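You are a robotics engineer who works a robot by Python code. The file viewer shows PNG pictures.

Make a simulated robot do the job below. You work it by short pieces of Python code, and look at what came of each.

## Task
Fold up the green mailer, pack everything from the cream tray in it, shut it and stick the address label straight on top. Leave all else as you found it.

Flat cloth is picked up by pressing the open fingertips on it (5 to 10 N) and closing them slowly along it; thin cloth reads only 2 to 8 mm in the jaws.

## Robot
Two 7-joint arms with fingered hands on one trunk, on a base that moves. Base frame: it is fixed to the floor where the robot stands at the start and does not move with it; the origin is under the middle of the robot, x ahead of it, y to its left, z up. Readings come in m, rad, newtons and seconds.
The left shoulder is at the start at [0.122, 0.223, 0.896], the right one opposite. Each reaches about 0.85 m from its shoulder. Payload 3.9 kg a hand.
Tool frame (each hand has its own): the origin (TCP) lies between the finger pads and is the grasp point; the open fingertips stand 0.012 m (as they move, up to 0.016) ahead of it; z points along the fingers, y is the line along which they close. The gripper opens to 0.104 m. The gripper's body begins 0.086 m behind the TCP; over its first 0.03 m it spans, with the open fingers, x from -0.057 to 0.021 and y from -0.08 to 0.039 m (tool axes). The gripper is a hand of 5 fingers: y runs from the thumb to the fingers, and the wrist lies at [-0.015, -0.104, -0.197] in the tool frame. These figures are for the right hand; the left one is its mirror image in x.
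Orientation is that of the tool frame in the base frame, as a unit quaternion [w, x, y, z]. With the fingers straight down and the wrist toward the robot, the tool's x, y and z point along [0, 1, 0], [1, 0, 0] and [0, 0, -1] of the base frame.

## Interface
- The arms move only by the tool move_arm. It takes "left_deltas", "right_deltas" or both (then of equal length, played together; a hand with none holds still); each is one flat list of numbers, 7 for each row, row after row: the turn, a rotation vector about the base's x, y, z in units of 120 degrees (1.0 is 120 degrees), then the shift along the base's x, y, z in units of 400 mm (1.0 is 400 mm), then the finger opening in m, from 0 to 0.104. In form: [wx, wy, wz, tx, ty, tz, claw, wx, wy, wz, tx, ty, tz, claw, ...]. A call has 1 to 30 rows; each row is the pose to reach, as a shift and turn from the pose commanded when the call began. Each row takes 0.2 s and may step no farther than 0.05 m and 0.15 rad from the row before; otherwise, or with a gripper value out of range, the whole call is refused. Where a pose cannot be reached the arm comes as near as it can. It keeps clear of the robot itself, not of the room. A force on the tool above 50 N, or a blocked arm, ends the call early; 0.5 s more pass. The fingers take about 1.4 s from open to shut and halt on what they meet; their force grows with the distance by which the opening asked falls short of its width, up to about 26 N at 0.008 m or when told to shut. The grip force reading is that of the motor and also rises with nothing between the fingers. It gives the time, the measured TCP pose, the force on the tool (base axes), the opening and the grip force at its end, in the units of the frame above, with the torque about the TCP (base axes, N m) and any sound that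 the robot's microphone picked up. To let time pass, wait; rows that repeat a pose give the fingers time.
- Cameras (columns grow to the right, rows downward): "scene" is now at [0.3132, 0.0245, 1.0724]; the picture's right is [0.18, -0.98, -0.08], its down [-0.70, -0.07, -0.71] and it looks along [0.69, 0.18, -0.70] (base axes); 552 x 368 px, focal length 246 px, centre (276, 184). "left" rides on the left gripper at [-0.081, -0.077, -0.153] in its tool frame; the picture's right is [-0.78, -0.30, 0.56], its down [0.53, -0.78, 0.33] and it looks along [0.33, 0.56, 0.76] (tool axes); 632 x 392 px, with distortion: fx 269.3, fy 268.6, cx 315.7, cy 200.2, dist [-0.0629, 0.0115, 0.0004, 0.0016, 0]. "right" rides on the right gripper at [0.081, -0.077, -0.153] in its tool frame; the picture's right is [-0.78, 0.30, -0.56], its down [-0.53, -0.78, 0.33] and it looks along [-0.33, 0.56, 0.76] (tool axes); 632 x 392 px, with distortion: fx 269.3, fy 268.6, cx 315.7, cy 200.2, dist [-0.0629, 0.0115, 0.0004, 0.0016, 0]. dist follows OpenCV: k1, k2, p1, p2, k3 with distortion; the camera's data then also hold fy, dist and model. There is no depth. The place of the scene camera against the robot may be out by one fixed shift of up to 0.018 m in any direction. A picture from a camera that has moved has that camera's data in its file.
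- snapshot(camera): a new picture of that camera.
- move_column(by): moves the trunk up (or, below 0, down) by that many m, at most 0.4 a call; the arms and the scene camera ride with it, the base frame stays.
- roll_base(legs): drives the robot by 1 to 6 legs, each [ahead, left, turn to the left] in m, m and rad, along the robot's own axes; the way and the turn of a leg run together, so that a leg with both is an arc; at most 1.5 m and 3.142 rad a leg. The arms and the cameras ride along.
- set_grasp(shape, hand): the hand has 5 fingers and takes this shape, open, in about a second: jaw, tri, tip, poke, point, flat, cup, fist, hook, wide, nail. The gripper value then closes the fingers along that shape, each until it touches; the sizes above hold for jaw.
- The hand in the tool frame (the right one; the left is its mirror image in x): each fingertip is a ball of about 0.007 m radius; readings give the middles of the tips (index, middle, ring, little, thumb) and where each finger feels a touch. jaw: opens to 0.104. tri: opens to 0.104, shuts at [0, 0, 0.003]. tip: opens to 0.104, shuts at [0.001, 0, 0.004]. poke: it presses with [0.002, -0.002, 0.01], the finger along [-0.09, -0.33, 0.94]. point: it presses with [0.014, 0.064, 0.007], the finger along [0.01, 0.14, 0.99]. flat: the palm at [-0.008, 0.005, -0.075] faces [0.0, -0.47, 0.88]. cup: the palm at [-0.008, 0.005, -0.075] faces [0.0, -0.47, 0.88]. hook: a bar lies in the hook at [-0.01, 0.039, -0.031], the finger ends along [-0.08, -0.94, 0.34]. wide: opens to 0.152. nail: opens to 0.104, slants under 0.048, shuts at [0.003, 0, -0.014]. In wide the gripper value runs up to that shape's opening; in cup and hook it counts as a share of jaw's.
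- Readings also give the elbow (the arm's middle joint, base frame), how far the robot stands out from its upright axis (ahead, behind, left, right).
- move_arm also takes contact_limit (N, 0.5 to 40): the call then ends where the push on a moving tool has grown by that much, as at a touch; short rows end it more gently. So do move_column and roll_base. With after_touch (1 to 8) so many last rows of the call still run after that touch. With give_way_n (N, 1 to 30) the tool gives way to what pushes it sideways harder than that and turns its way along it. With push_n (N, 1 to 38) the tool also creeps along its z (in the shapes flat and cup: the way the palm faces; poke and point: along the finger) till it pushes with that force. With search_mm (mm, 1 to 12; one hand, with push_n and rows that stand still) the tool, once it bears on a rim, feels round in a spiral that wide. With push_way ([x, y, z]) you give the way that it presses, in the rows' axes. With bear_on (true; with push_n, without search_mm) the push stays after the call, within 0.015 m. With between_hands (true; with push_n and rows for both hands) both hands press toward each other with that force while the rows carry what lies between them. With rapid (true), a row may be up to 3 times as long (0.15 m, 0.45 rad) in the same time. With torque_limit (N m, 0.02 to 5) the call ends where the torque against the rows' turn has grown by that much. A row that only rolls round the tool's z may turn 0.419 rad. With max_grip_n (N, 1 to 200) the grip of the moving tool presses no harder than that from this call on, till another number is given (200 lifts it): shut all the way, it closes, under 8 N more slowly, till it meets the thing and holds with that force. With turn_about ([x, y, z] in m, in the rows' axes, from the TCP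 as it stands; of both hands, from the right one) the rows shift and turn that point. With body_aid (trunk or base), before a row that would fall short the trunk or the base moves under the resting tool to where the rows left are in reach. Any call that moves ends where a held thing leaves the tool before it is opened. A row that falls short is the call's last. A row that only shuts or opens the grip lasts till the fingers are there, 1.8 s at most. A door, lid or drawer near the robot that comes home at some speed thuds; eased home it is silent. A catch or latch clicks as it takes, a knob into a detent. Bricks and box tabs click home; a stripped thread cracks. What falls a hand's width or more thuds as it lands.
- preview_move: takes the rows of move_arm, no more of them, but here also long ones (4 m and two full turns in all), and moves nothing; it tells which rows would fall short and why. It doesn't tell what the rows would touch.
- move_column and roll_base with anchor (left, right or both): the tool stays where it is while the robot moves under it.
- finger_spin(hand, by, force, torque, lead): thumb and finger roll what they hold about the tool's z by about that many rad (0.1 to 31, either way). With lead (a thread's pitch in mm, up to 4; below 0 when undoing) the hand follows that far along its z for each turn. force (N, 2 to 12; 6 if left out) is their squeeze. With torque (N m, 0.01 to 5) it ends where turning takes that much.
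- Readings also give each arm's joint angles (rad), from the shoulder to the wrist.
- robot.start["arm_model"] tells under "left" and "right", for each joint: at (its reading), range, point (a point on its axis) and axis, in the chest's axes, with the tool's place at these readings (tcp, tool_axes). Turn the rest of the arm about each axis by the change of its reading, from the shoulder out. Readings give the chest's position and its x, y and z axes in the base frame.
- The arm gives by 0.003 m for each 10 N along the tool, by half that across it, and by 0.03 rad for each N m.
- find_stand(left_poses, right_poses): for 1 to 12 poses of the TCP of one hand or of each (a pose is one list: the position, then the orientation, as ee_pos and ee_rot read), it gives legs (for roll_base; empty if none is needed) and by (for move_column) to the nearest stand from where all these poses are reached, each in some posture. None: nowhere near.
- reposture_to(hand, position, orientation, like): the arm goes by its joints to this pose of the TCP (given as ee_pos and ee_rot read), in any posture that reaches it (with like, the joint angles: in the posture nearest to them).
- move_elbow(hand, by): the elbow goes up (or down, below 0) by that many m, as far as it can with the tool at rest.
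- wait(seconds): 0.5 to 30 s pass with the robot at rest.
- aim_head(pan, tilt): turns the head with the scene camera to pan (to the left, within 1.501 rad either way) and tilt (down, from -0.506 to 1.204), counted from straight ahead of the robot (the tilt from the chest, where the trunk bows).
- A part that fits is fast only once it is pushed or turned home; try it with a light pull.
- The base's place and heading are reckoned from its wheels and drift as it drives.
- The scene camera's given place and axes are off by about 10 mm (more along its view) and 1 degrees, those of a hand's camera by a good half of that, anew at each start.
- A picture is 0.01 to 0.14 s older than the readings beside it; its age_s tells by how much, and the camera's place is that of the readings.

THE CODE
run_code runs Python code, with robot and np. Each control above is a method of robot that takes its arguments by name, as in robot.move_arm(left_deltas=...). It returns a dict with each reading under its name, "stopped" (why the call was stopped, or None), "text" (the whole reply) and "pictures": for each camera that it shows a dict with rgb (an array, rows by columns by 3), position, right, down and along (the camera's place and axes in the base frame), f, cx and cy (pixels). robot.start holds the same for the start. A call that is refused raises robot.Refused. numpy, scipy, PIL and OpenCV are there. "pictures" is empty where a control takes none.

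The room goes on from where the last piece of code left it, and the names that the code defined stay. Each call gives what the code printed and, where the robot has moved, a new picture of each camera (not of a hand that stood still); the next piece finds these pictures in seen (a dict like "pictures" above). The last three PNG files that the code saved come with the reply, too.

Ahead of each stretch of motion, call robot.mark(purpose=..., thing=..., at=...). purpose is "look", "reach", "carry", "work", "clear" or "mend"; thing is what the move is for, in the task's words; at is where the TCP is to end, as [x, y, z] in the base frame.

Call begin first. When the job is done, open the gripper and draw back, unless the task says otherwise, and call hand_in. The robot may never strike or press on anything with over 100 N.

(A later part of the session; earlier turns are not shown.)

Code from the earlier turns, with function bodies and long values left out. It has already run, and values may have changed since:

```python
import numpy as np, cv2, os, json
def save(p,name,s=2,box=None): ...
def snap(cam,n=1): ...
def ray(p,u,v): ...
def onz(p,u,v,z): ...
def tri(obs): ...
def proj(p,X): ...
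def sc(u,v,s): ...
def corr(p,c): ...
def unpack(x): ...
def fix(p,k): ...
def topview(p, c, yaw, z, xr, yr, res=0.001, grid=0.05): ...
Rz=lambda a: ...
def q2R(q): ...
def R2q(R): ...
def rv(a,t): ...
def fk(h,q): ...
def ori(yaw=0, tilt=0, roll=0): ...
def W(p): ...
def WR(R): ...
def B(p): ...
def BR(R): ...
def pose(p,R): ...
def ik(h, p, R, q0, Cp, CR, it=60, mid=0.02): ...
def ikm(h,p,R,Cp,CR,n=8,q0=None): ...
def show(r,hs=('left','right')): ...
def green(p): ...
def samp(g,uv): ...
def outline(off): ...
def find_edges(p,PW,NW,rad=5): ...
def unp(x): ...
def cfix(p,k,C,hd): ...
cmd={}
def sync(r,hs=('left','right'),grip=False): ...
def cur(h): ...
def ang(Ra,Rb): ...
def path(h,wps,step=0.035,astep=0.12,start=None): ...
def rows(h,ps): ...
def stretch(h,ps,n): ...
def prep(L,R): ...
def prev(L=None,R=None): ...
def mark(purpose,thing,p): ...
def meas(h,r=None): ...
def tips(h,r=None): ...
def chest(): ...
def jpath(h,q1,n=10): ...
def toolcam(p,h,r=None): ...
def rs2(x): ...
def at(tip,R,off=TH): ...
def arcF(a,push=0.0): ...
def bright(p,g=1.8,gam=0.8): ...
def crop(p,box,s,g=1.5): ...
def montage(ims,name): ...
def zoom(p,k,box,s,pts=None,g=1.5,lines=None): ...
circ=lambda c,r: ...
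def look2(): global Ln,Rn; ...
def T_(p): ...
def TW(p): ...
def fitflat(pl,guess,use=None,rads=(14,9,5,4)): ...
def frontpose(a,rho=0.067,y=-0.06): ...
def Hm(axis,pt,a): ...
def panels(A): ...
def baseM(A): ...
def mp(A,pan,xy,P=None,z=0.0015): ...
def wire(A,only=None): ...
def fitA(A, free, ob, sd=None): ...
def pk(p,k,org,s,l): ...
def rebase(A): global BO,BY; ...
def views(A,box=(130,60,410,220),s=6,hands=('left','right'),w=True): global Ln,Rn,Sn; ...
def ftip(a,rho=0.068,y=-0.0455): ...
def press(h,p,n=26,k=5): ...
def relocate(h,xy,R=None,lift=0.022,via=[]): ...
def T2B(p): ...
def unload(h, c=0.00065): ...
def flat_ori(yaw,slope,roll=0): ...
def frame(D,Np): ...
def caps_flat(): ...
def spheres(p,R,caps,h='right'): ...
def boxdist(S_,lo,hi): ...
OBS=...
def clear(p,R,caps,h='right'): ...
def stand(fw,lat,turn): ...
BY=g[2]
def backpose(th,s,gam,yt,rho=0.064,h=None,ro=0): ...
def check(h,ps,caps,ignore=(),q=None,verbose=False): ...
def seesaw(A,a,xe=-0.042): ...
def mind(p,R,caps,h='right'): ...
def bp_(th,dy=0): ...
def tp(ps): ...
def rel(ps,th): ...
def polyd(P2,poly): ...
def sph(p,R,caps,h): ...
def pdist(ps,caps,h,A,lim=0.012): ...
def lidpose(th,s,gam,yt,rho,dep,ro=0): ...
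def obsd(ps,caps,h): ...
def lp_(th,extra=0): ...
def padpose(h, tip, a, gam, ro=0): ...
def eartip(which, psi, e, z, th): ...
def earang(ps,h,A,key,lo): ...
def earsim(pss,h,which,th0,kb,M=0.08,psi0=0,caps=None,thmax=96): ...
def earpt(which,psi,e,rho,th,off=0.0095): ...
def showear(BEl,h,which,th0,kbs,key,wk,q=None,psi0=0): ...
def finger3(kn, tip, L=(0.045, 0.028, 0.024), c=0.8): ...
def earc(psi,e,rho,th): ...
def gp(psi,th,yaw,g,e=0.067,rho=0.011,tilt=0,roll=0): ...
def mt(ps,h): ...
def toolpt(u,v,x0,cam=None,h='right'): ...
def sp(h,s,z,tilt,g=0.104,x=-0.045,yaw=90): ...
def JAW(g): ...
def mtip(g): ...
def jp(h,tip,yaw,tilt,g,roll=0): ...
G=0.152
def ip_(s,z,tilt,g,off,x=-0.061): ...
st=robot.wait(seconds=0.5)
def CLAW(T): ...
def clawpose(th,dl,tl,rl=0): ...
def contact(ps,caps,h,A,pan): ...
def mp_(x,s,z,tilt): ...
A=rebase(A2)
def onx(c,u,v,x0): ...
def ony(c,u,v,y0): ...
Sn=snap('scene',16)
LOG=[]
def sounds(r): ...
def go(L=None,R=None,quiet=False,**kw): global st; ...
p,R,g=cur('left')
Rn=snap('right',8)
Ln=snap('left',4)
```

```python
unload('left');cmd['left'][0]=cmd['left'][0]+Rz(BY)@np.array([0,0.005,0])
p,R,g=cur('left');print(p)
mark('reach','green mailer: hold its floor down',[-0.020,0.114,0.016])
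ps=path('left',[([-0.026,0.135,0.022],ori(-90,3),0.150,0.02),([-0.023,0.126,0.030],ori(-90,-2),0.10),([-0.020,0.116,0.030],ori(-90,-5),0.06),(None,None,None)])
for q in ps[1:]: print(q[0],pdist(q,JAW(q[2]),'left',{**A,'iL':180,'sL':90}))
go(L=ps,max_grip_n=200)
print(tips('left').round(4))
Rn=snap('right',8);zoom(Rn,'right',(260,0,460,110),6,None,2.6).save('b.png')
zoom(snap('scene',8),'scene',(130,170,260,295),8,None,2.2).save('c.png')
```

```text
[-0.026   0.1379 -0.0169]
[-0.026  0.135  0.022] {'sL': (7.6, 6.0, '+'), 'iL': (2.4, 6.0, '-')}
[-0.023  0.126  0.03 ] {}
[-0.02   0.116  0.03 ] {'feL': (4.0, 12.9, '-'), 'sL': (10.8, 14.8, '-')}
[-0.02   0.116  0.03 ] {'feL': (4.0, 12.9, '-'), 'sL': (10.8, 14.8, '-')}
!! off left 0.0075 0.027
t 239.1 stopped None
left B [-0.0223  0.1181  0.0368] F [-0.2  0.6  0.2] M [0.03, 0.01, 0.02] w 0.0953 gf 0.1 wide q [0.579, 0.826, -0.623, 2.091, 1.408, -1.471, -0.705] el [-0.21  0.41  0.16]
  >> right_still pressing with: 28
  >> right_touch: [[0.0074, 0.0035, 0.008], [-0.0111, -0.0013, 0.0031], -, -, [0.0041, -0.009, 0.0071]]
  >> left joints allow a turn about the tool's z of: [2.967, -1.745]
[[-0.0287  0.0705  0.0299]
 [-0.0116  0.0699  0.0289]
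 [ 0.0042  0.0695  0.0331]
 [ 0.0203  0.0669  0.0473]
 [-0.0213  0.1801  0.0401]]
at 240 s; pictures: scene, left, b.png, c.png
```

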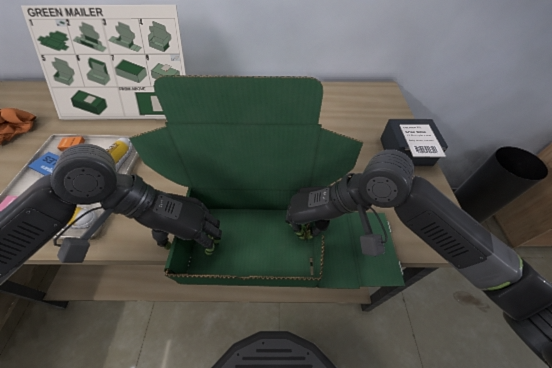

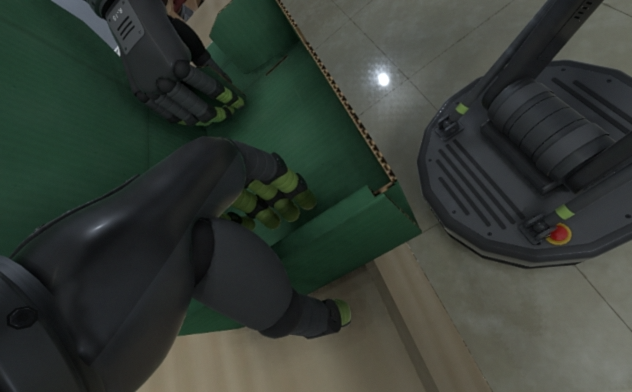

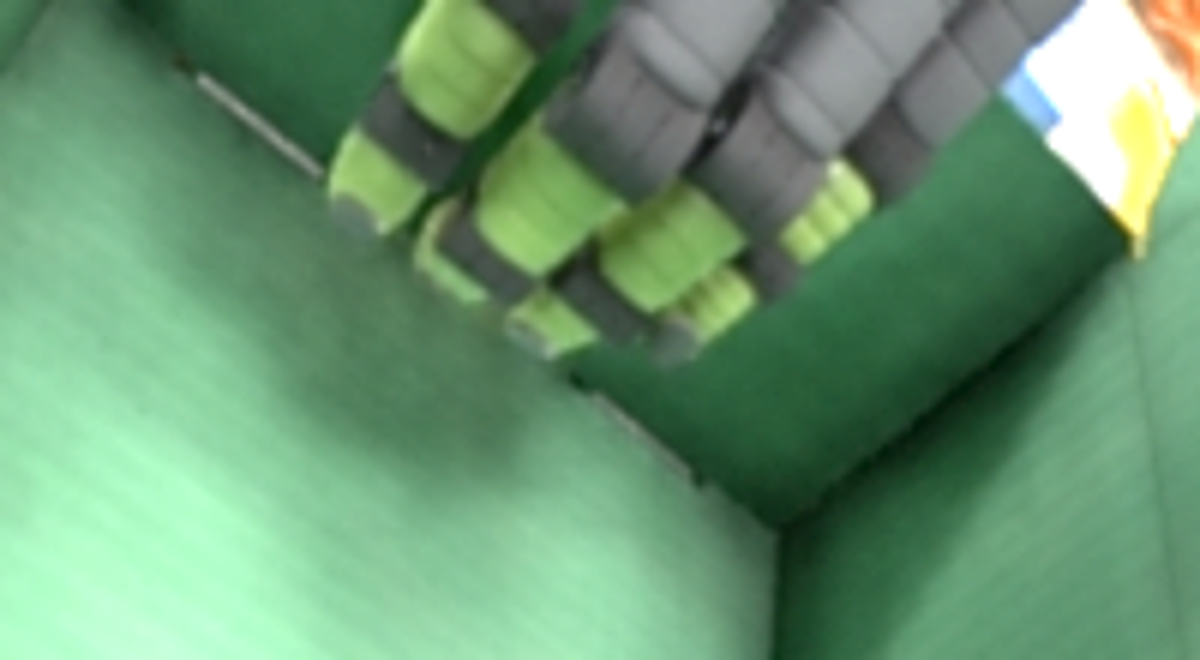

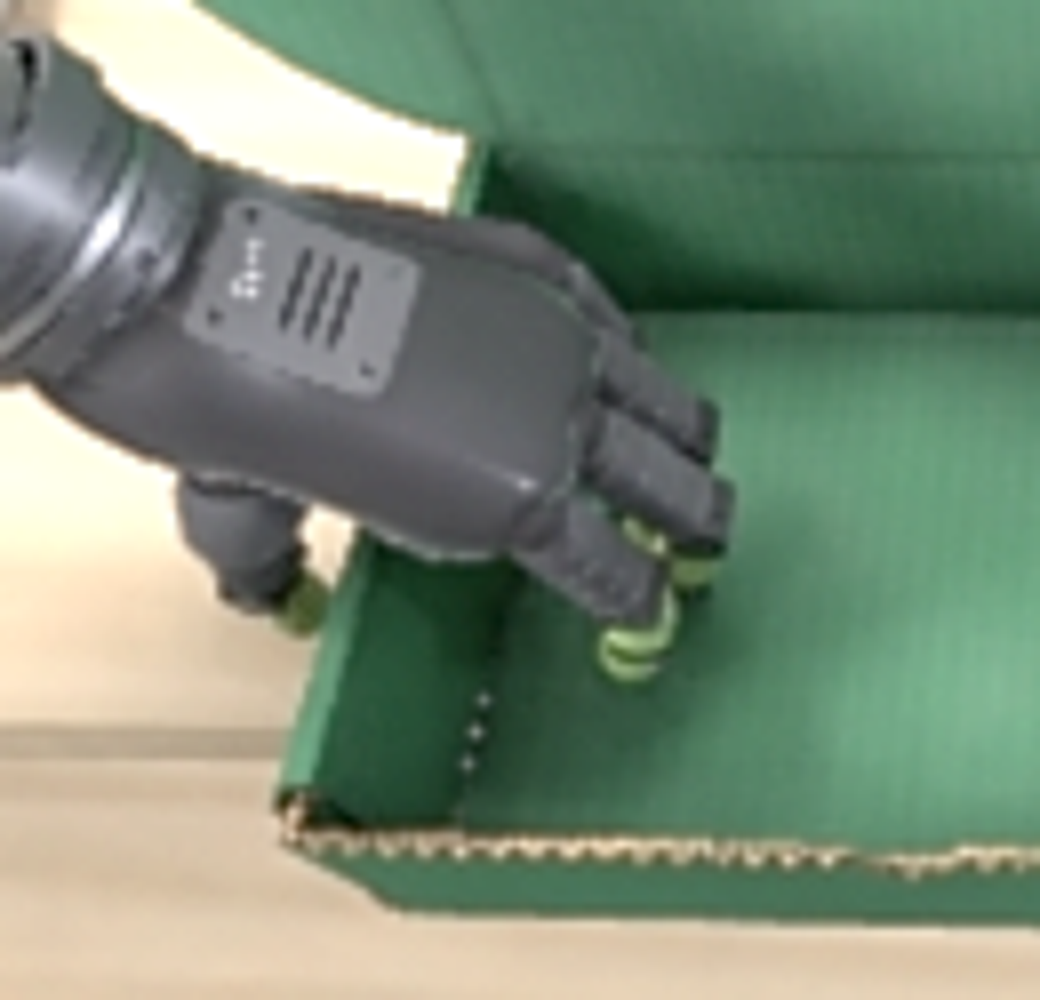

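```python
sync(st,['left'])
mark('work','green mailer: hold its floor down',[-0.020,0.117,0.016])
go(L=path('left',[([-0.020,0.117,0.021],ori(-90,-6),0.06,0.008),([-0.020,0.117,0.017],None,None,0.004)]+[(None,None,None)]*4),push_n=30,bear_on=True,push_way=[0,0,-1])
print(tips('left').round(4))
views(A,hands=('left','right'))
```

```text
t 241.6 stopped None
left B [-0.021   0.1145  0.0144] F [-4.9  6.8 31.3] M [-0.97, -0.06, -0.18] w 0.0595 gf 0.1 wide q [0.546, 0.813, -0.648, 2.061, 1.356, -1.421, -0.749] el [-0.22  0.41  0.15]
  >> left_mean force: [-5.73, 3.73, 31.43]
  >> left_still pressing with: 30
  >> left_touch: [[-0.0101, 0.0365, 0.0117], [0.0082, 0.0367, 0.0116], -, -, [-0.0082, -0.024, -0.0659]]
  >> right_mean force: [1.1, -2.62, 29.4]
  >> right_still pressing with: 28
  >> right_touch: [[0.0066, 0.0033, 0.0074], [-0.0111, -0.0022, 0.0028], -, -, [0.0038, -0.0104, 0.0081]]
  >> left joints allow a turn about the tool's z of: [3.142, -2.618]
[[-0.0271  0.081   0.0074]
 [-0.0101  0.0781  0.0078]
 [ 0.0055  0.076   0.012 ]
 [ 0.0202  0.0733  0.0232]
 [-0.0213  0.153   0.0136]]
at 242 s; pictures: scene, left, a.png, b.png, c.png
```

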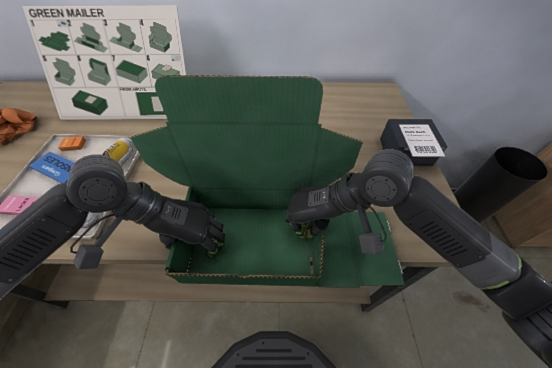

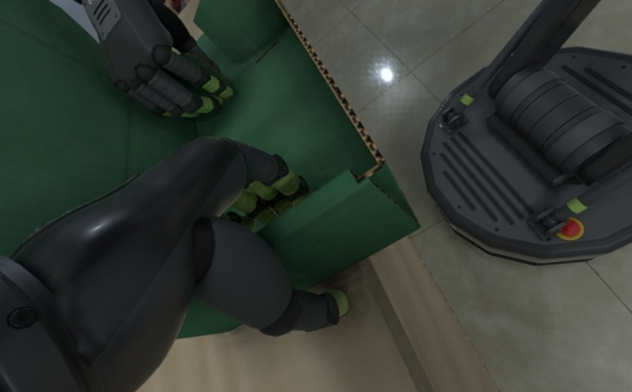

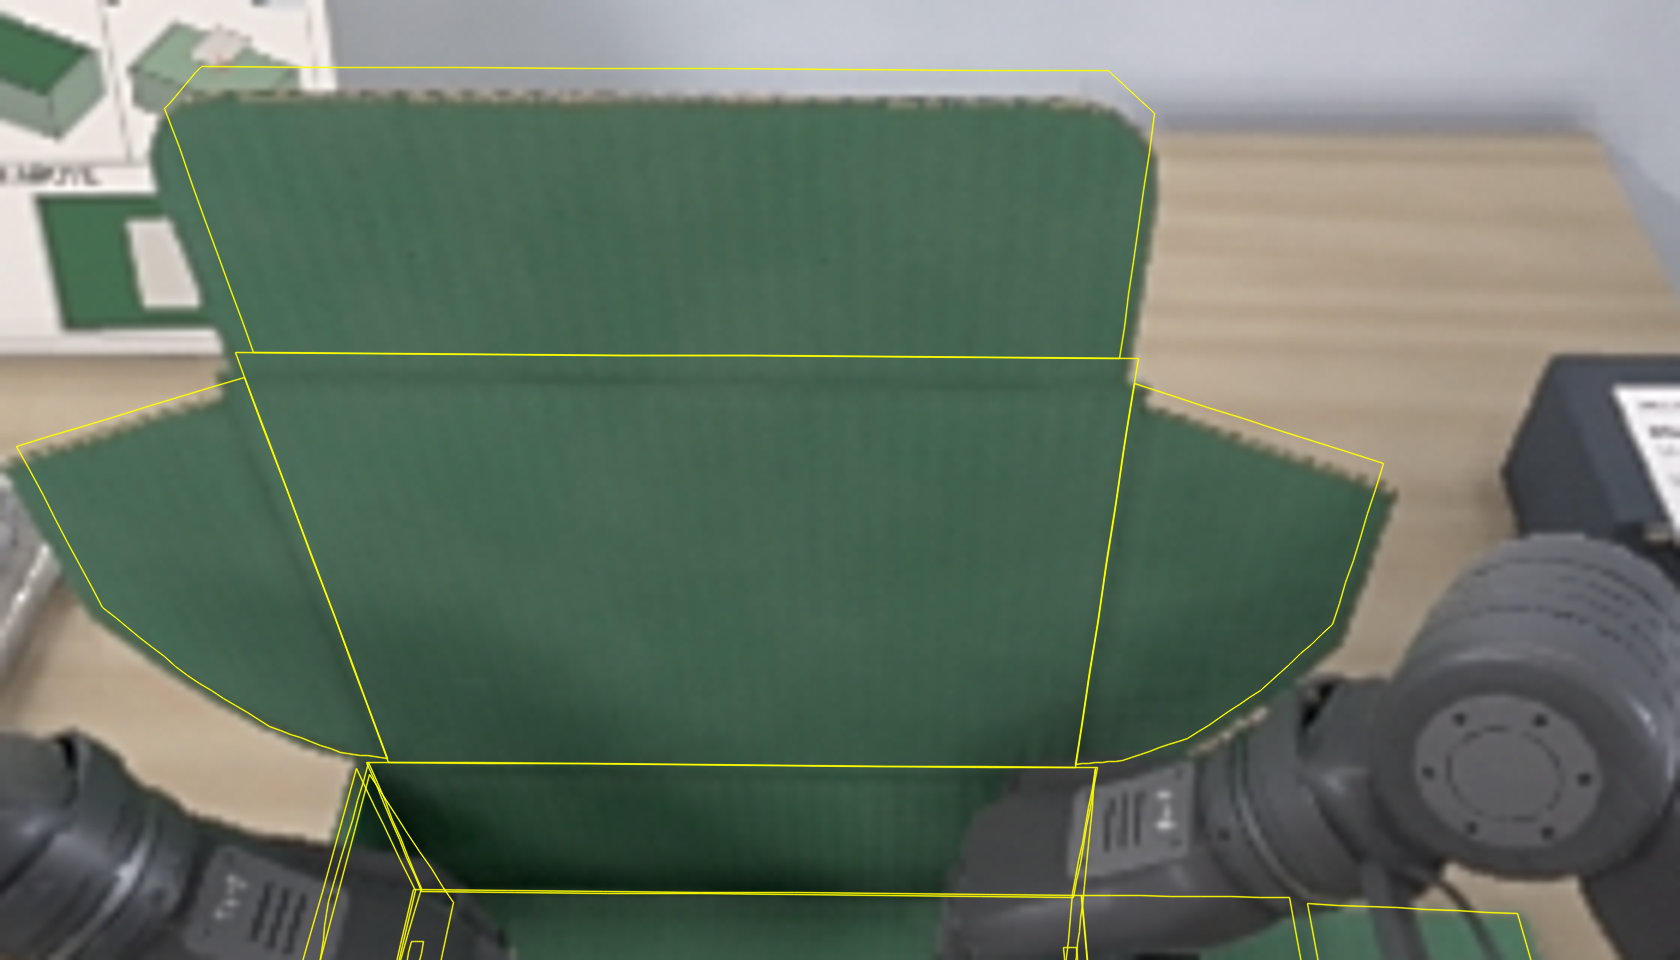

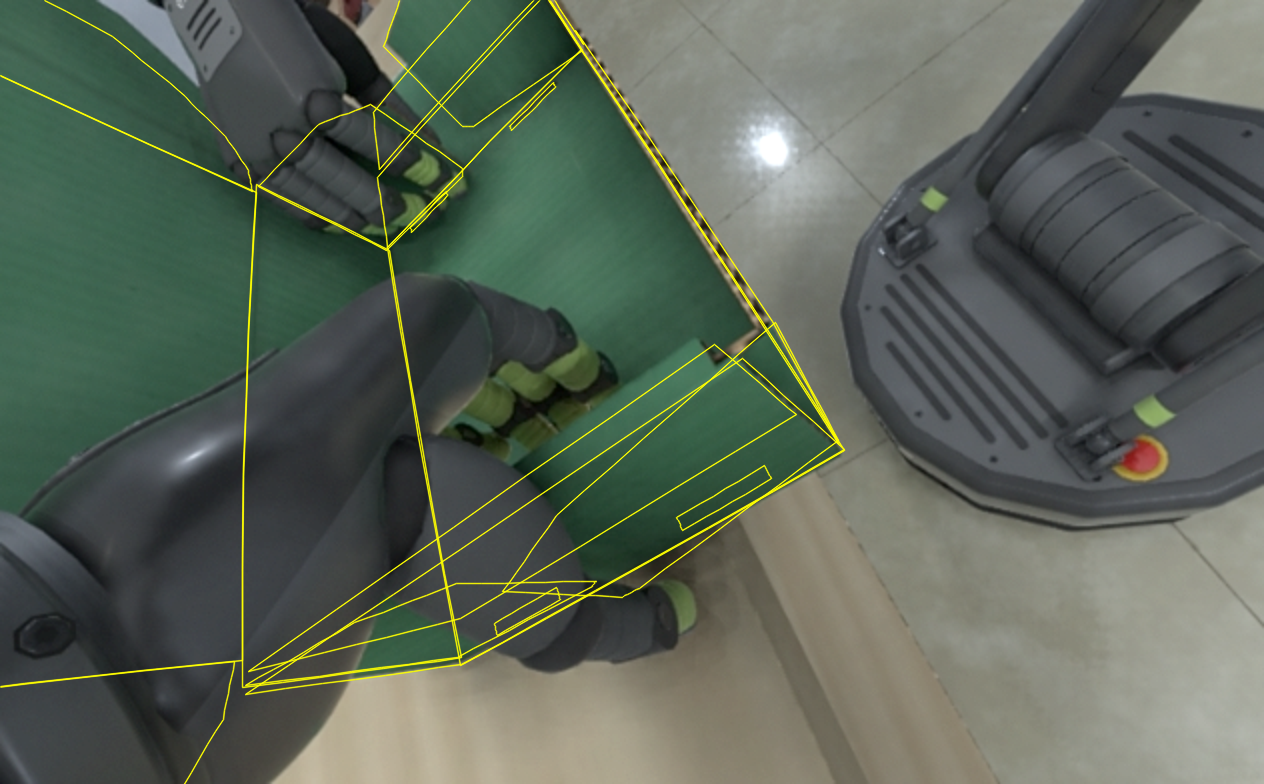

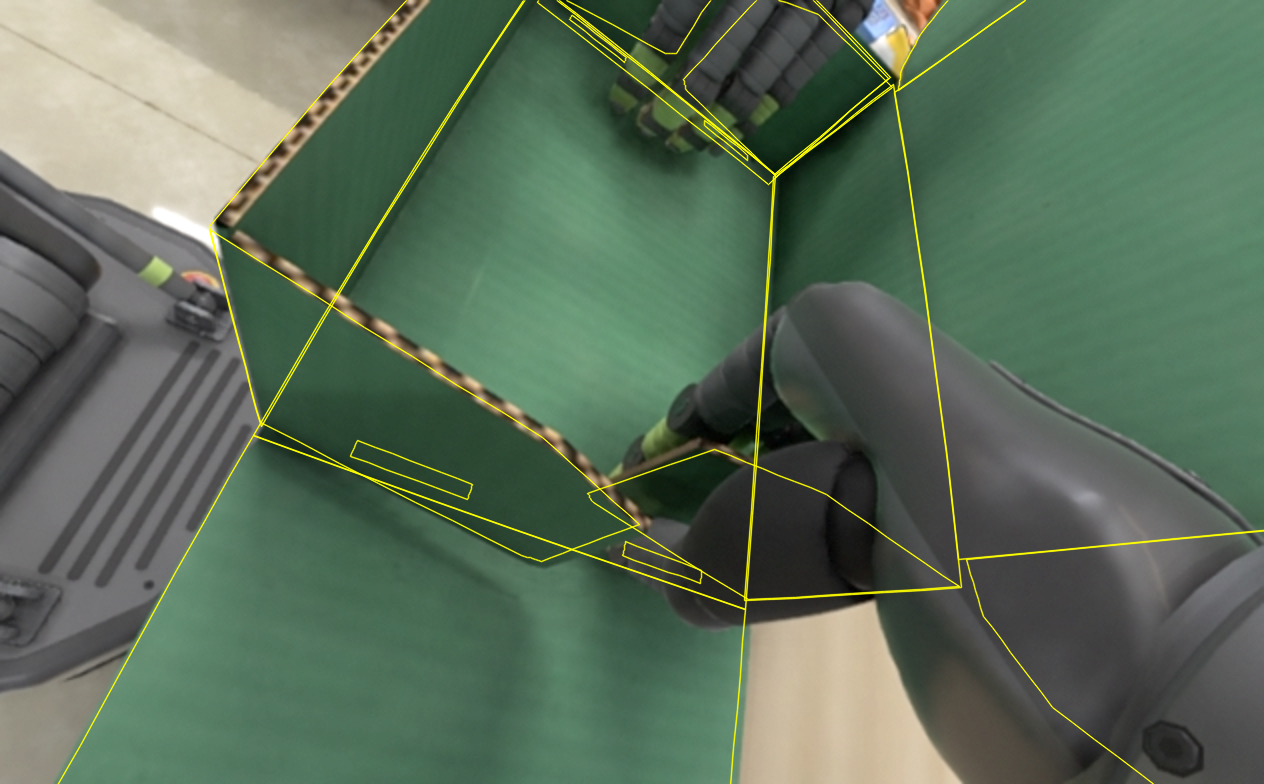

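```python
A.update(sL=90,iL=180,feL=90,beL=90,b=89.5,lid=-1,x=0.001,y=-0.0015,yaw=0.2)
A=rebase(A)
unload('right');print(cur('right')[0],meas('right')[0],OBS)
pm,Rm=meas('right')
rel=path('right',[(pm+[0,0,0.003],None,0.0,0.03),(pm+[0,-0.003,0.008],None,0.04),(pm+[-0.003,-0.010,0.03],None,0.06),([0.008,-0.135,0.075],ori(80,0),0.07),([-0.012,-0.175,0.115],ori(78,6),0.09),([-0.05,-0.27,0.115],ori(74,17),0.104)])
pre=sp('right',0.200,0.030,27,G,-0.086,70);print(pre[0])
rel+=path('right',[(pre[0]+[0,0.01,0.02],pre[1],0.104)],start=rel[-1])
Ar={**A,'beR':82,'b':86}
for q in rel: print(q[0].round(3),round(q[2],3),pdist(q,JAW(q[2]),'right',Ar),obsd(q,JAW(q[2]),'right'))
q=check('right',rel,JAW(0.104))
ST=[(0.200,0.010,27,-0.086,70),(0.186,-0.018,27,-0.079,70),(0.148,-0.036,27,-0.071,70),(0.149,0,27,-0.071,70),(0.146,0.035,27,-0.068,72),(0.134,0.070,26,-0.062,76),(0.112,0.102,25,-0.056,80),(0.082,0.128,23,-0.05,84),(0.046,0.145,21,-0.046,87),(0.010,0.150,19,-0.045,90),(-0.026,0.150,17,-0.045,90),(-0.048,0.136,14,-0.045,90),(-0.059,0.120,11,-0.045,90),(-0.065,0.103,9,-0.045,90),(-0.066,0.079,14,-0.045,90),(-0.063,0.066,14,-0.045,90)]
SP=[sp('right',s,z,t,G,x,yw) for s,z,t,x,yw in ST]
for s_,q_ in zip(ST,SP): print(s_,q_[0].round(3),obsd(q_,JAW(G),'right'))
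check('right',SP,JAW(G),q=q)
```

```text
box in table frame [-0.1835 -0.0046  0.    ] 0.09
[ 0.0206 -0.1134 -0.0062] [ 0.0206 -0.1134  0.0126] {'table': ((-0.222, -0.49, -0.04), (0.45, 1, 0)), 'disp': ((0.04, -0.485, 0), (0.16, -0.36, 0.076)), 'label': ((0.005, -0.46, 0.07), (0.125, -0.378, 0.077)), 'tray': ((-0.175, 0.333, 0), (0.165, 0.63, 0.022)), 'shoes': ((-0.15, 0.36, 0), (0.14, 0.52, 0.07)), 'sign': ((0.22, 0.21, 0), (0.42, 0.65, 0.33))}
[-0.1196 -0.3932 -0.0193]
[ 0.021 -0.113  0.016] 0.0 {'base': (3.0, 12.9, '+'), 'feR': (6.7, 14.9, '-'), 'beR': (-10.4, 13.4, '-'), 'sR': (7.9, 12.9, '+')} {'table': (4.5, 12.9)}
[ 0.021 -0.116  0.021] 0.04 {'base': (8.2, 2.9, '+'), 'feR': (10.8, 14.9, '-'), 'beR': (-5.1, 12.9, '-'), 'sR': (7.9, 12.9, '+')} {'table': (9.4, 12.9)}
[ 0.018 -0.123  0.043] 0.06 {'beR': (10.8, 12.9, '-')} {}
[ 0.013 -0.129  0.059] 0.065 {} {}
[ 0.008 -0.135  0.075] 0.07 {} {}
[-0.002 -0.155  0.095] 0.08 {} {}
[-0.012 -0.175  0.115] 0.09 {} {}
[-0.025 -0.207  0.115] 0.095 {} {}
[-0.037 -0.238  0.115] 0.099 {} {}
[-0.05  -0.27   0.115] 0.104 {} {}
[-0.062 -0.289  0.096] 0.104 {} {}
[-0.073 -0.308  0.077] 0.104 {} {}
[-0.085 -0.327  0.058] 0.104 {} {}
[-0.096 -0.345  0.039] 0.104 {} {}
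[-0.108 -0.364  0.02 ] 0.104 {} {}
[-0.12  -0.383  0.001] 0.104 {} {}
right 16 rows; joint margin 0.02 unreached [] near {'table': (0.004, 12, 0)}
(0.2, 0.01, 27, -0.086, 70) [-0.12  -0.393 -0.039] {'table': (24.9, 11.9)}
(0.186, -0.018, 27, -0.079, 70) [-0.113 -0.379 -0.067] {'table': (9.2, 11.9)}
(0.148, -0.036, 27, -0.071, 70) [-0.105 -0.341 -0.085] {'table': (1.3, 11.9)}
(0.149, 0, 27, -0.071, 70) [-0.105 -0.342 -0.049] {'table': (7.5, 11.9)}
(0.146, 0.035, 27, -0.068, 72) [-0.099 -0.34  -0.014] {}
(0.134, 0.07, 26, -0.062, 76) [-0.089 -0.331  0.022] {}
(0.112, 0.102, 25, -0.056, 80) [-0.079 -0.312  0.055] {}
(0.082, 0.128, 23, -0.05, 84) [-0.068 -0.285  0.084] {}
(0.046, 0.145, 21, -0.046, 87) [-0.061 -0.251  0.103] {}
(0.01, 0.15, 19, -0.045, 90) [-0.056 -0.217  0.111] {}
(-0.026, 0.15, 17, -0.045, 90) [-0.056 -0.183  0.113] {}
(-0.048, 0.136, 14, -0.045, 90) [-0.056 -0.162  0.103] {}
(-0.059, 0.12, 11, -0.045, 90) [-0.056 -0.153  0.091] {}
(-0.065, 0.103, 9, -0.045, 90) [-0.056 -0.148  0.077] {}
(-0.066, 0.079, 14, -0.045, 90) [-0.056 -0.144  0.046] {}
(-0.063, 0.066, 14, -0.045, 90) [-0.056 -0.147  0.033] {'table': (22.8, 12.9)}
right 16 rows; joint margin 0.02 unreached [0, 1] near {'table': (0.001, 11, 2)}
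at 242 s; pictures: none, as the robot has not moved
```

```python
print([ (j['range']) for j in robot.start['arm_model']['right']['joints']] if 'joints' in robot.start['arm_model']['right'] else robot.start['arm_model']['right'])
def qs(h,ps,q=None):
    q=np.array(st[h+'_joint angles']) if q is None else q;Cp,CR=chest()
    for i,(p,R,g_) in enumerate(ps):
        q,e,er,mg,el=ik(h,W(p),WR(R),q,Cp,CR,25);print(i,p.round(3),q.round(2),round(e,4),round(er,3),B(el).round(2))
    return q
q=qs('right',rel);qs('right',SP,q)
prev(R=rel[2::2]+[rel[-1]]+SP)
```

```text
{'at': [2.65168, 0.7772, -1.12678, 1.80537, -1.43833, 2.01306, -2.07991], 'range': [[-1.15192, 2.96706], [-0.40143, 2.56563], [-2.56563, 2.56563], [0.03491, 2.51327], [-2.86234, 2.86234], [-2.00713, 2.00713], [-3.00197, 3.00197]], 'point': [[0.0369, -0.1536, -0.0003], [0.0369, -0.2231, -0.0003], [0.0696, -0.292, 0.0617], [0.1444, -0.44, 0.2214], [0.1352, -0.3742, 0.2946], [0.1025, -0.212, 0.4166], [0.1506, -0.212, 0.3897]], 'axis': [[0.0, -1.0, 0.0], [0.8839, 0.0, -0.4677], [0.3334, -0.7013, 0.6301], [-0.9391, -0.3062, 0.1561], [-0.1587, 0.7892, 0.5934], [-0.4262, 0.4873, -0.7621], [0.8728, 0.0001, -0.4881]], 'slides': [False, False, False, False, False, False, False], 'tcp': [0.2777, -0.197, 0.2782], 'tool_axes': [[-0.0001, 1.0, 0.0], [0.9151, 0.0001, 0.4033], [0.4033, 0.0, -0.9151]]}
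0 [ 0.021 -0.113  0.016] [ 0.69  0.65 -0.84  1.98  1.19 -1.26 -0.45] 0.0 0.0 [-0.16 -0.45  0.14]
1 [ 0.021 -0.116  0.021] [ 0.75  0.69 -0.9   1.99  1.23 -1.22 -0.43] 0.0 0.0 [-0.15 -0.46  0.15]
2 [ 0.018 -0.123  0.043] [ 0.82  0.74 -0.94  2.03  1.28 -1.21 -0.38] 0.0 0.0 [-0.15 -0.48  0.17]
3 [ 0.013 -0.129  0.059] [ 0.88  0.79 -0.97  2.07  1.33 -1.2  -0.34] 0.0 0.0 [-0.15 -0.49  0.19]
4 [ 0.008 -0.135  0.075] [ 0.94  0.83 -0.99  2.1   1.37 -1.19 -0.3 ] 0.0 0.0 [-0.14 -0.5   0.21]
5 [-0.002 -0.155  0.095] [ 0.93  0.94 -0.95  2.17  1.46 -1.13 -0.32] 0.0 0.0 [-0.16 -0.52  0.22]
6 [-0.012 -0.175  0.115] [ 0.9   1.06 -0.89  2.23  1.56 -1.07 -0.36] 0.0 0.0 [-0.19 -0.55  0.24]
7 [-0.025 -0.207  0.115] [ 0.77  1.22 -0.81  2.26  1.69 -0.94 -0.51] 0.0 0.0 [-0.24 -0.57  0.26]
8 [-0.037 -0.238  0.115] [ 0.59  1.41 -0.71  2.27  1.89 -0.79 -0.74] 0.0 0.0 [-0.28 -0.59  0.3 ]
9 [-0.05  -0.27   0.115] [ 0.49  1.61 -0.74  2.25  2.25 -0.64 -1.12] 0.0 0.0 [-0.31 -0.6   0.36]
10 [-0.062 -0.289  0.096] [ 0.68  1.67 -1.05  2.23  2.44 -0.6  -1.39] 0.0 0.0 [-0.33 -0.6   0.37]
11 [-0.073 -0.308  0.077] [ 0.97  1.7  -1.43  2.19  2.56 -0.62 -1.59] 0.0 0.0 [-0.35 -0.6   0.37]
12 [-0.085 -0.327  0.058] [ 1.25  1.73 -1.78  2.13  2.63 -0.66 -1.76] 0.0 0.0 [-0.36 -0.6   0.36]
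13 [-0.096 -0.345  0.039] [ 1.46  1.77 -2.05  2.07  2.69 -0.72 -1.89] 0.0 0.0 [-0.38 -0.6   0.35]
14 [-0.108 -0.364  0.02 ] [ 1.65  1.8  -2.28  1.99  2.72 -0.79 -2.  ] 0.0 0.0 [-0.39 -0.59  0.34]
15 [-0.12  -0.383  0.001] [ 1.94  1.9  -2.55  1.9   2.64 -0.9  -2.  ] 0.0003 0.001 [-0.41 -0.59  0.31]
0 [-0.12  -0.393 -0.039] [ 1.76  1.68 -2.55  1.77  2.84 -0.85 -2.38] 0.0177 0.207 [-0.35 -0.6   0.33]
1 [-0.113 -0.379 -0.067] [ 0.6   1.53 -1.56  1.69  2.84 -0.84 -2.55] 0.0559 0.365 [-0.31 -0.6   0.32]
2 [-0.105 -0.341 -0.085] [-0.49  1.24 -0.24  1.76  2.64 -0.76 -2.12] 0.0 0.0 [-0.37 -0.58  0.24]
3 [-0.105 -0.342 -0.049] [-0.57  0.82  0.29  1.86  2.03 -1.12 -1.62] 0.0 0.0 [-0.44 -0.52  0.16]
4 [-0.099 -0.34  -0.014] [-0.49  0.7   0.42  1.93  1.9  -1.33 -1.46] 0.0 0.0 [-0.44 -0.49  0.13]
5 [-0.089 -0.331  0.022] [-0.4   0.74  0.43  1.99  1.9  -1.4  -1.34] 0.0 0.0 [-0.42 -0.5   0.13]
6 [-0.079 -0.312  0.055] [-0.31  0.82  0.37  2.05  1.92 -1.4  -1.24] 0.0 0.0 [-0.39 -0.51  0.14]
7 [-0.068 -0.285  0.084] [-0.17  0.91  0.24  2.11  1.93 -1.37 -1.12] 0.0 0.0 [-0.36 -0.53  0.15]
8 [-0.061 -0.251  0.103] [ 0.01  0.98  0.06  2.17  1.91 -1.31 -1.  ] 0.0 0.0 [-0.32 -0.54  0.17]
9 [-0.056 -0.217  0.111] [ 0.22  0.98 -0.16  2.19  1.85 -1.28 -0.9 ] 0.0 0.0 [-0.28 -0.54  0.17]
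10 [-0.056 -0.183  0.113] [ 0.38  0.96 -0.34  2.24  1.75 -1.23 -0.76] 0.0 0.0 [-0.25 -0.53  0.17]
11 [-0.056 -0.162  0.103] [ 0.48  0.93 -0.5   2.26  1.65 -1.21 -0.66] 0.0 0.0 [-0.23 -0.53  0.17]
12 [-0.056 -0.153  0.091] [ 0.56  0.93 -0.62  2.26  1.57 -1.19 -0.6 ] 0.0 0.0 [-0.22 -0.52  0.18]
13 [-0.056 -0.148  0.077] [ 0.6   0.92 -0.71  2.26  1.52 -1.17 -0.58] 0.0 0.0 [-0.21 -0.52  0.18]
14 [-0.056 -0.144  0.046] [ 0.49  0.94 -0.71  2.2   1.56 -1.04 -0.74] 0.0 0.0 [-0.23 -0.53  0.17]
15 [-0.056 -0.147  0.033] [ 0.46  0.94 -0.72  2.17  1.55 -1.02 -0.78] 0.0 0.0 [-0.24 -0.53  0.17]
Traceback (most recent call last):
  File "code140", line 8, in <module>
    prev(R=rel[2::2]+[rel[-1]]+SP)
    ~~~~^^^^^^^^^^^^^^^^^^^^^^^^^^
  File "code16", line 39, in prev
    d=prep(L,R);r=robot.preview_move(**{h+'_deltas':rows(h,p) for h,p in d.items()});print('preview',len(next(iter(d.values()))),r['text']);return r
                  ~~~~~~~~~~~~~~~~~~^^^^^^^^^^^^^^^^^^^^^^^^^^^^^^^^^^^^^^^^^^^^^^^^
Refused: 0.152 is not a number from 0 to 0.104
at 242 s; pictures: none, as the robot has not moved
```

```python
r=prev(R=[(p,R,min(g,0.104)) for p,R,g in rel[2::2]+[rel[-1]]+SP])
```

```text
preview 24 every row is in reach
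right fingertips at the last pose, as now bent (base frame): [[0.408, 0.009, 0.818], [0.423, 0.016, 0.819], [0.438, 0.021, 0.822], [0.452, 0.027, 0.835], [0.416, -0.002, 0.817]]
at 242 s; pictures: scene
```

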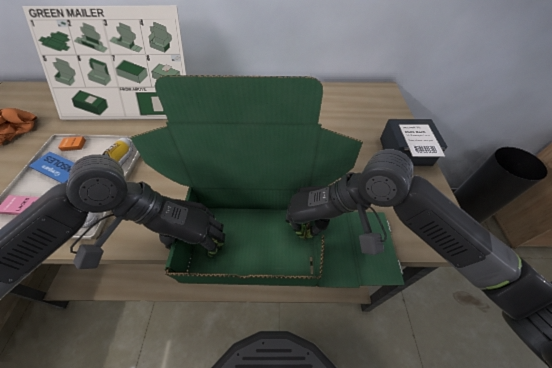

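```python
rel=path('right',[(pm+[0,0,0.001],None,0.03,0.03),(pm+[0,-0.003,0.008],None,0.045),(pm+[-0.003,-0.010,0.03],None,0.06),([0.008,-0.135,0.075],ori(80,0),0.07),([-0.012,-0.175,0.115],ori(78,6),0.09)])
rel2=path('right',[([-0.05,-0.27,0.105],ori(74,17),0.104),(pre[0]+[0,0.0,0.012],pre[1],0.104)],start=rel[-1],step=0.04)
mark('clear','green mailer: right back ear',rel[-1][0])
go(R=rel,max_grip_n=200,quiet=True);print(st['stopped'],meas('right')[0],st['right_contact_force'])
if not st['stopped']:
    sync(st,['right']);Rmid=snap('right',2)
    mark('reach','green mailer: right side flap',rel2[-1][0])
    go(R=path('right',[([-0.05,-0.27,0.105],ori(74,17),0.104),(pre[0]+[0,0.0,0.012],pre[1],0.104)],step=0.04))
    st=robot.set_grasp(shape='wide',hand='right');LOG.append(st['text']);sync(st,['right']);cmd['right'][2]=G
    show(st);print(tips('right').round(4))
    views({**A,'beR':81,'b':85},box=(130,60,450,320),s=4,hands=('right',))
    zoom(Rmid,'right',(0,0,632,392),2,None,1.3,wire({**A,'beR':81,'b':85})).save('b.png')
```

```text
!! off right 0.0074 0.011
None [-0.0151 -0.1773  0.1213] [-0.4, -0.2, 0.3]
t 246.0 stopped None
right B [-0.1204 -0.3949 -0.0082] F [0.5 0.4 0.4] M [0.0, 0.0, 0.0] w 0.0991 gf 0.1 jaw q [-0.602, 0.726, 0.579, 1.852, 2.011, -1.405, -1.562] el [-0.46 -0.5   0.15]
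  >> left_still pressing with: 30
  >> left_touch: [[-0.0086, 0.0418, 0.0113], [0.0058, 0.034, 0.011], -, -, [-0.0085, -0.0251, -0.067]]
  >> right joints allow a turn about the tool's z of: [2.094, -2.094]
t 246.9 stopped None
left B [-0.0176  0.1158  0.0151] F [-1.4  4.3 31.8] M [-1.21, -0.28, -0.01] w 0.0583 gf 0.6 wide q [0.536, 0.815, -0.642, 2.061, 1.354, -1.403, -0.752] el [-0.22  0.41  0.15]
right B [-0.1208 -0.3946 -0.0085] F [-0.3  0.2 -0.2] M [-0.02, 0.0, 0.0] w 0.1501 gf 0.0 wide q [-0.602, 0.723, 0.581, 1.852, 2.011, -1.405, -1.566] el [-0.46 -0.5   0.15]
  >> left_still pressing with: 30
  >> left_touch: [[-0.0082, 0.0432, 0.0107], [0.0062, 0.033, 0.0106], -, -, [-0.0094, -0.0245, -0.0674]]
[[-0.1039 -0.3297  0.04  ]
 [-0.0875 -0.3353  0.0379]
 [-0.0734 -0.3437  0.0395]
 [-0.0613 -0.3614  0.0561]
 [-0.149  -0.4699 -0.034 ]]
at 247 s; pictures: scene, right, a.png, c.png, b.png
```

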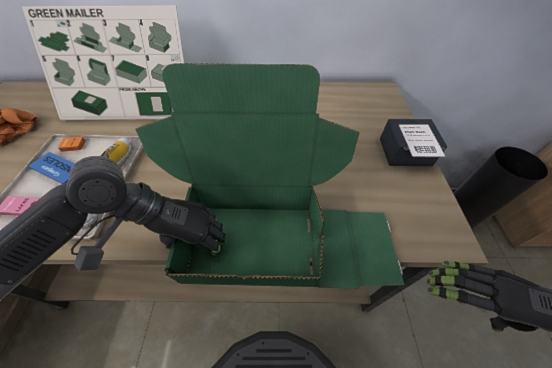

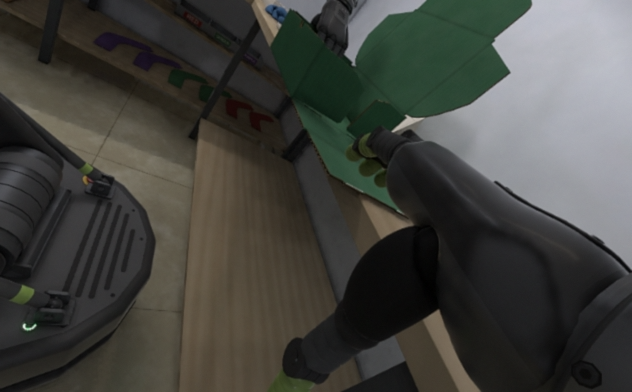

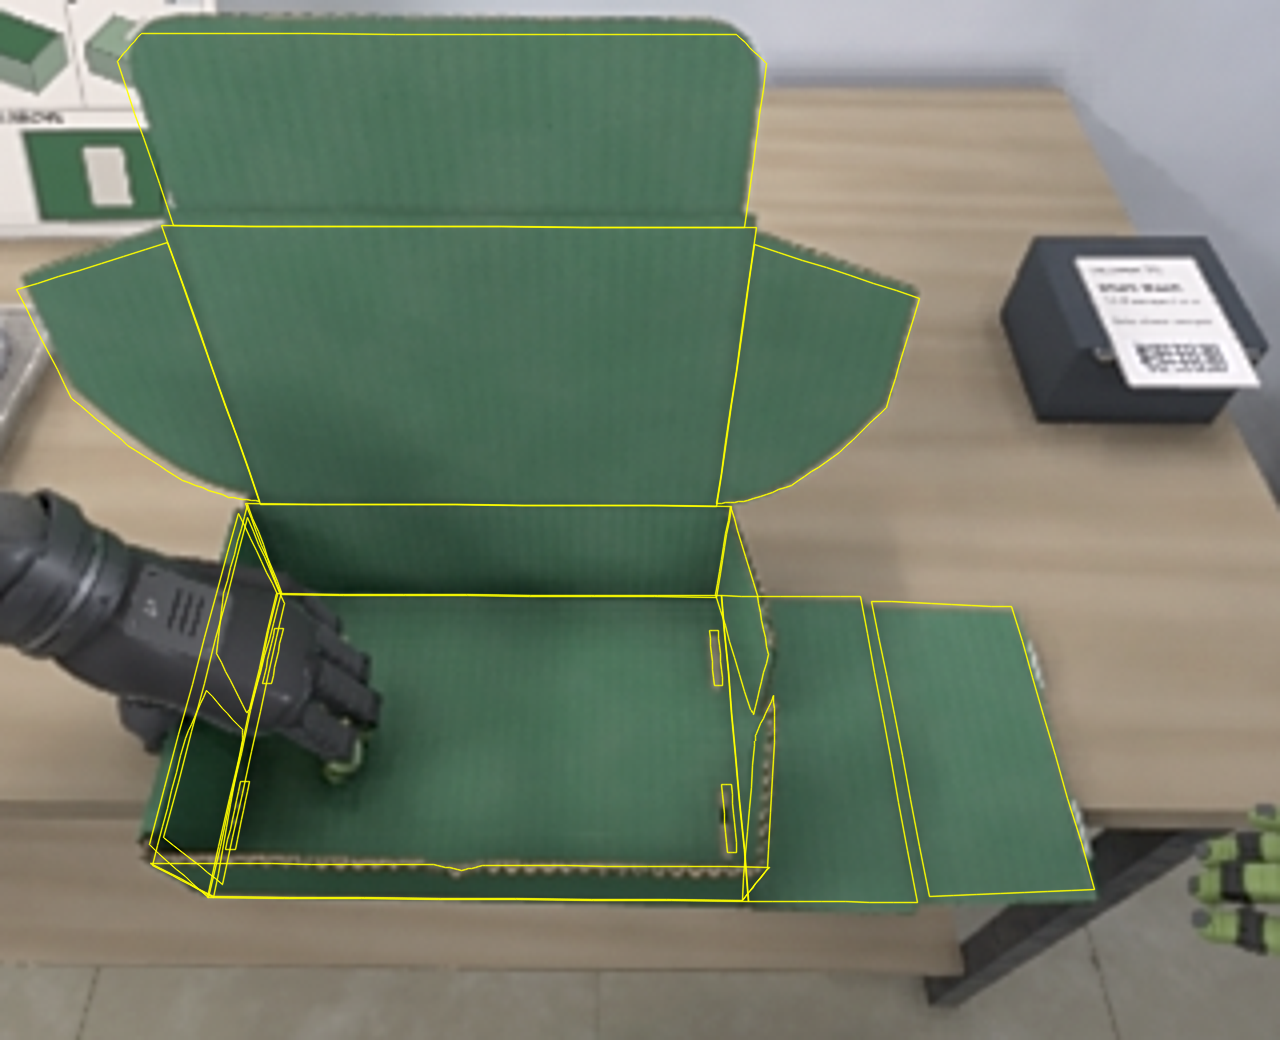

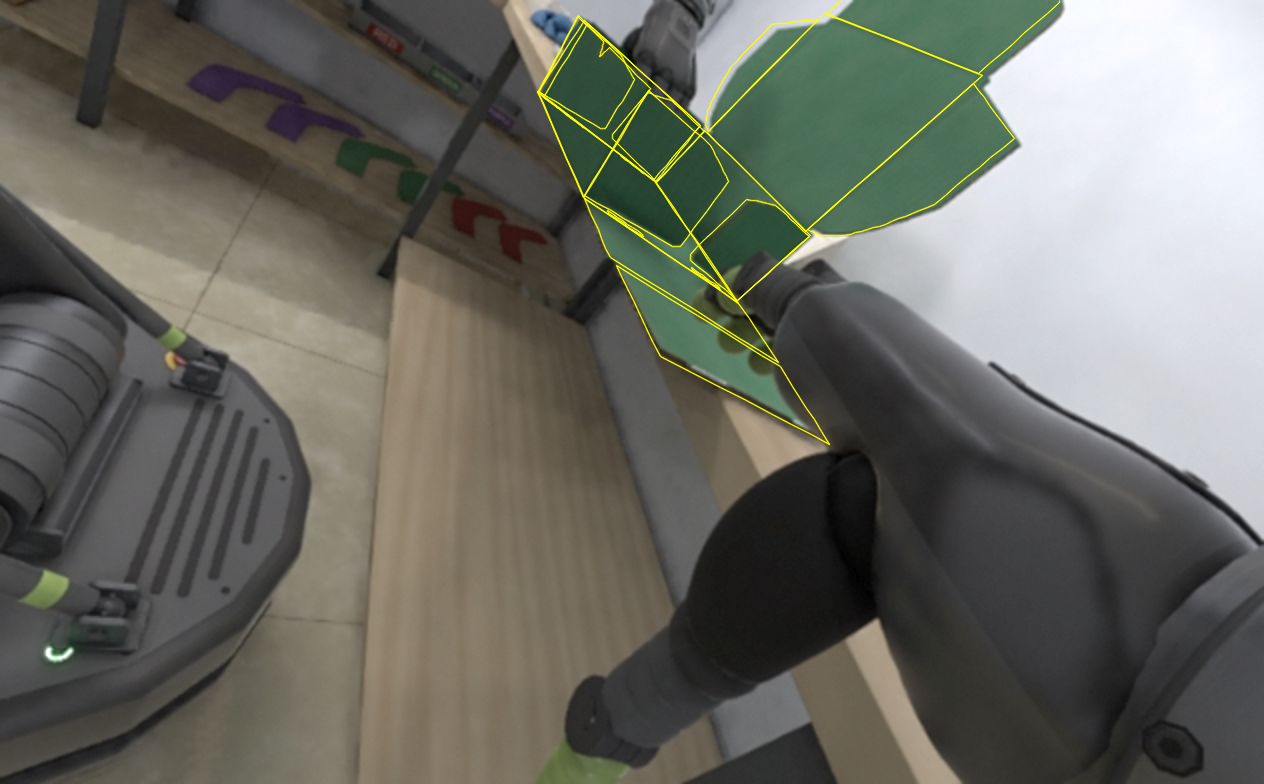

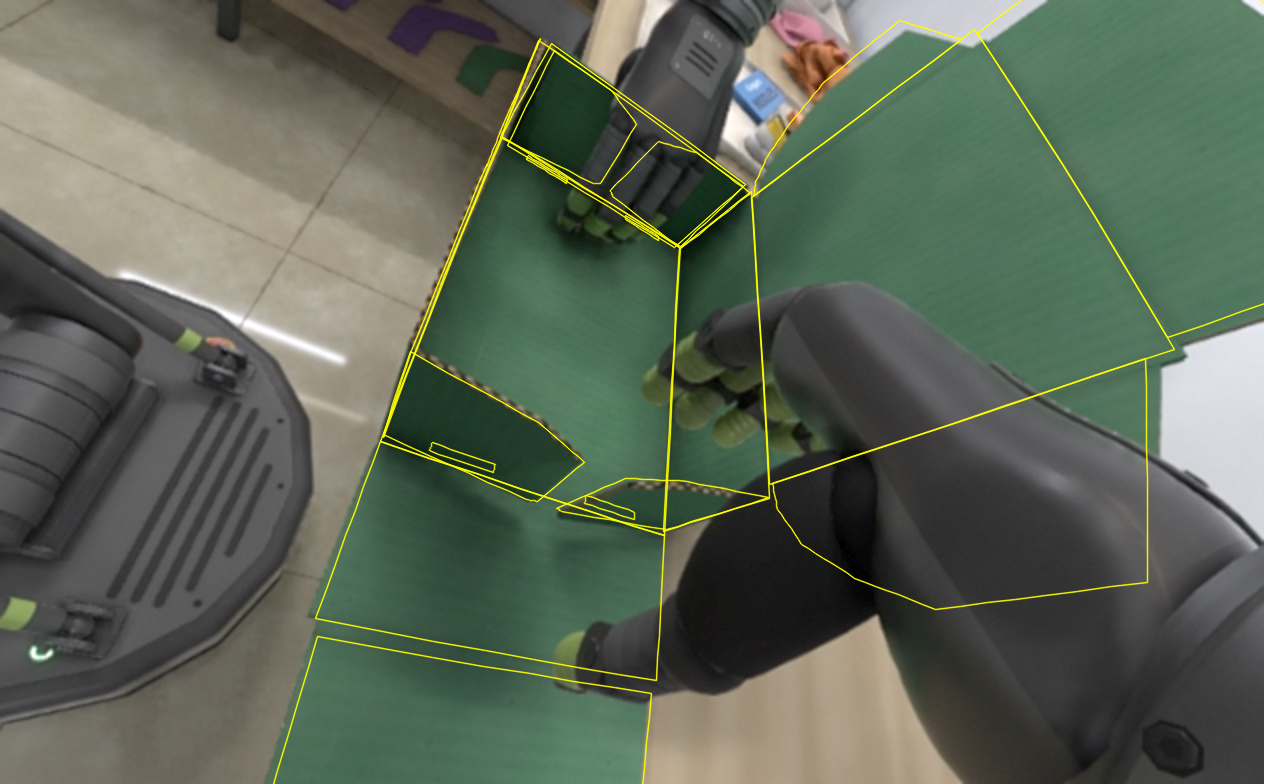

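```python
A.update(beR=79,b=84)
ob=pk(Sn,'scene',(130,60),4,[(750,906,'base',(-.087,-.133)),(916,912,'sR',(-.087,-.2155)),(1096,900,'iR',(-.0805,-.304)),(1015,609,'iR',(.0805,-.304)),(208,898,'base',(-.087,.133)),(717,597,'base',(.087,-.13))])
A=fitA(A,['x','y','yaw'],ob);A['x']*=0.6;A['y']*=0.6;A=rebase(A)
ST=[(0.200,0.010,27,-0.086,70),(0.186,-0.018,27,-0.079,70),(0.148,-0.034,27,-0.072,70),(0.149,0,27,-0.072,70),(0.146,0.035,27,-0.068,72),(0.134,0.070,26,-0.062,76),(0.112,0.102,25,-0.056,80),(0.082,0.128,23,-0.05,84),(0.046,0.147,21,-0.046,87)]
SP=[sp('right',s,z,t,G,x,yw) for s,z,t,x,yw in ST]
ps=path('right',SP[:3],step=0.04);ps2=path('right',SP[3:],step=0.04,start=ps[-1])
print([obsd(q_,JAW(G),'right') for q_ in ps+ps2[:1]])
mark('reach','green mailer: right side flap',SP[2][0]);go(R=ps,quiet=True);print(st['stopped'],st['right_contact_force'],tips('right')[1])
if not st['stopped'] and np.linalg.norm(st['right_contact_force'])<3:
    mark('work','green mailer: fold the right side wall up',SP[-1][0]);go(R=ps2)
    print(tips('right').round(4))
views({**A,'sR':72,'feR':86,'beR':86},box=(130,60,450,320),s=4,hands=('right','left'))
```

```text
{'x': -0.0012, 'y': -0.0003, 'yaw': -0.4897} res [-0.4  0.1  0.5 -0.7  0.1 -0.5  0.   0.9 -0.5 -0.   0.4  0.6]
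box in table frame [-0.1842 -0.0048  0.    ] -0.4
[{'table': (27.8, 11.9)}, {'table': (12.9, 11.9)}, {'table': (9.3, 11.9)}, {'table': (5.6, 11.9)}, {'table': (10.4, 11.9)}]
!! off right 0.0042 0.005
None [-0.1, 1.0, -0.6] [-0.0685 -0.2791 -0.0327]
t 250.4 stopped None
right B [-0.06   -0.2502  0.1061] F [ 0.6 -1.4 -0.6] M [0.03, 0.01, 0.0] w 0.1514 gf 0.0 wide q [-0.023, 1.007, 0.077, 2.197, 1.915, -1.274, -0.99] el [-0.31 -0.55  0.17]
  >> left_still pressing with: 30
  >> left_touch: [[-0.009, 0.043, 0.0118], [0.0061, 0.0343, 0.01], -, -, [-0.0094, -0.0249, -0.067]]
  >> right_touch: [[0.0103, 0.0877, -0.0092], -, -, -, -]
  >> right joints allow a turn about the tool's z of: [0.873, -2.793]
[[-0.0617 -0.178   0.1485]
 [-0.0454 -0.1782  0.1488]
 [-0.0279 -0.1799  0.152 ]
 [-0.0112 -0.1936  0.1692]
 [-0.0643 -0.3327  0.0904]]
at 250 s; pictures: scene, right, a.png, b.png, c.png
```

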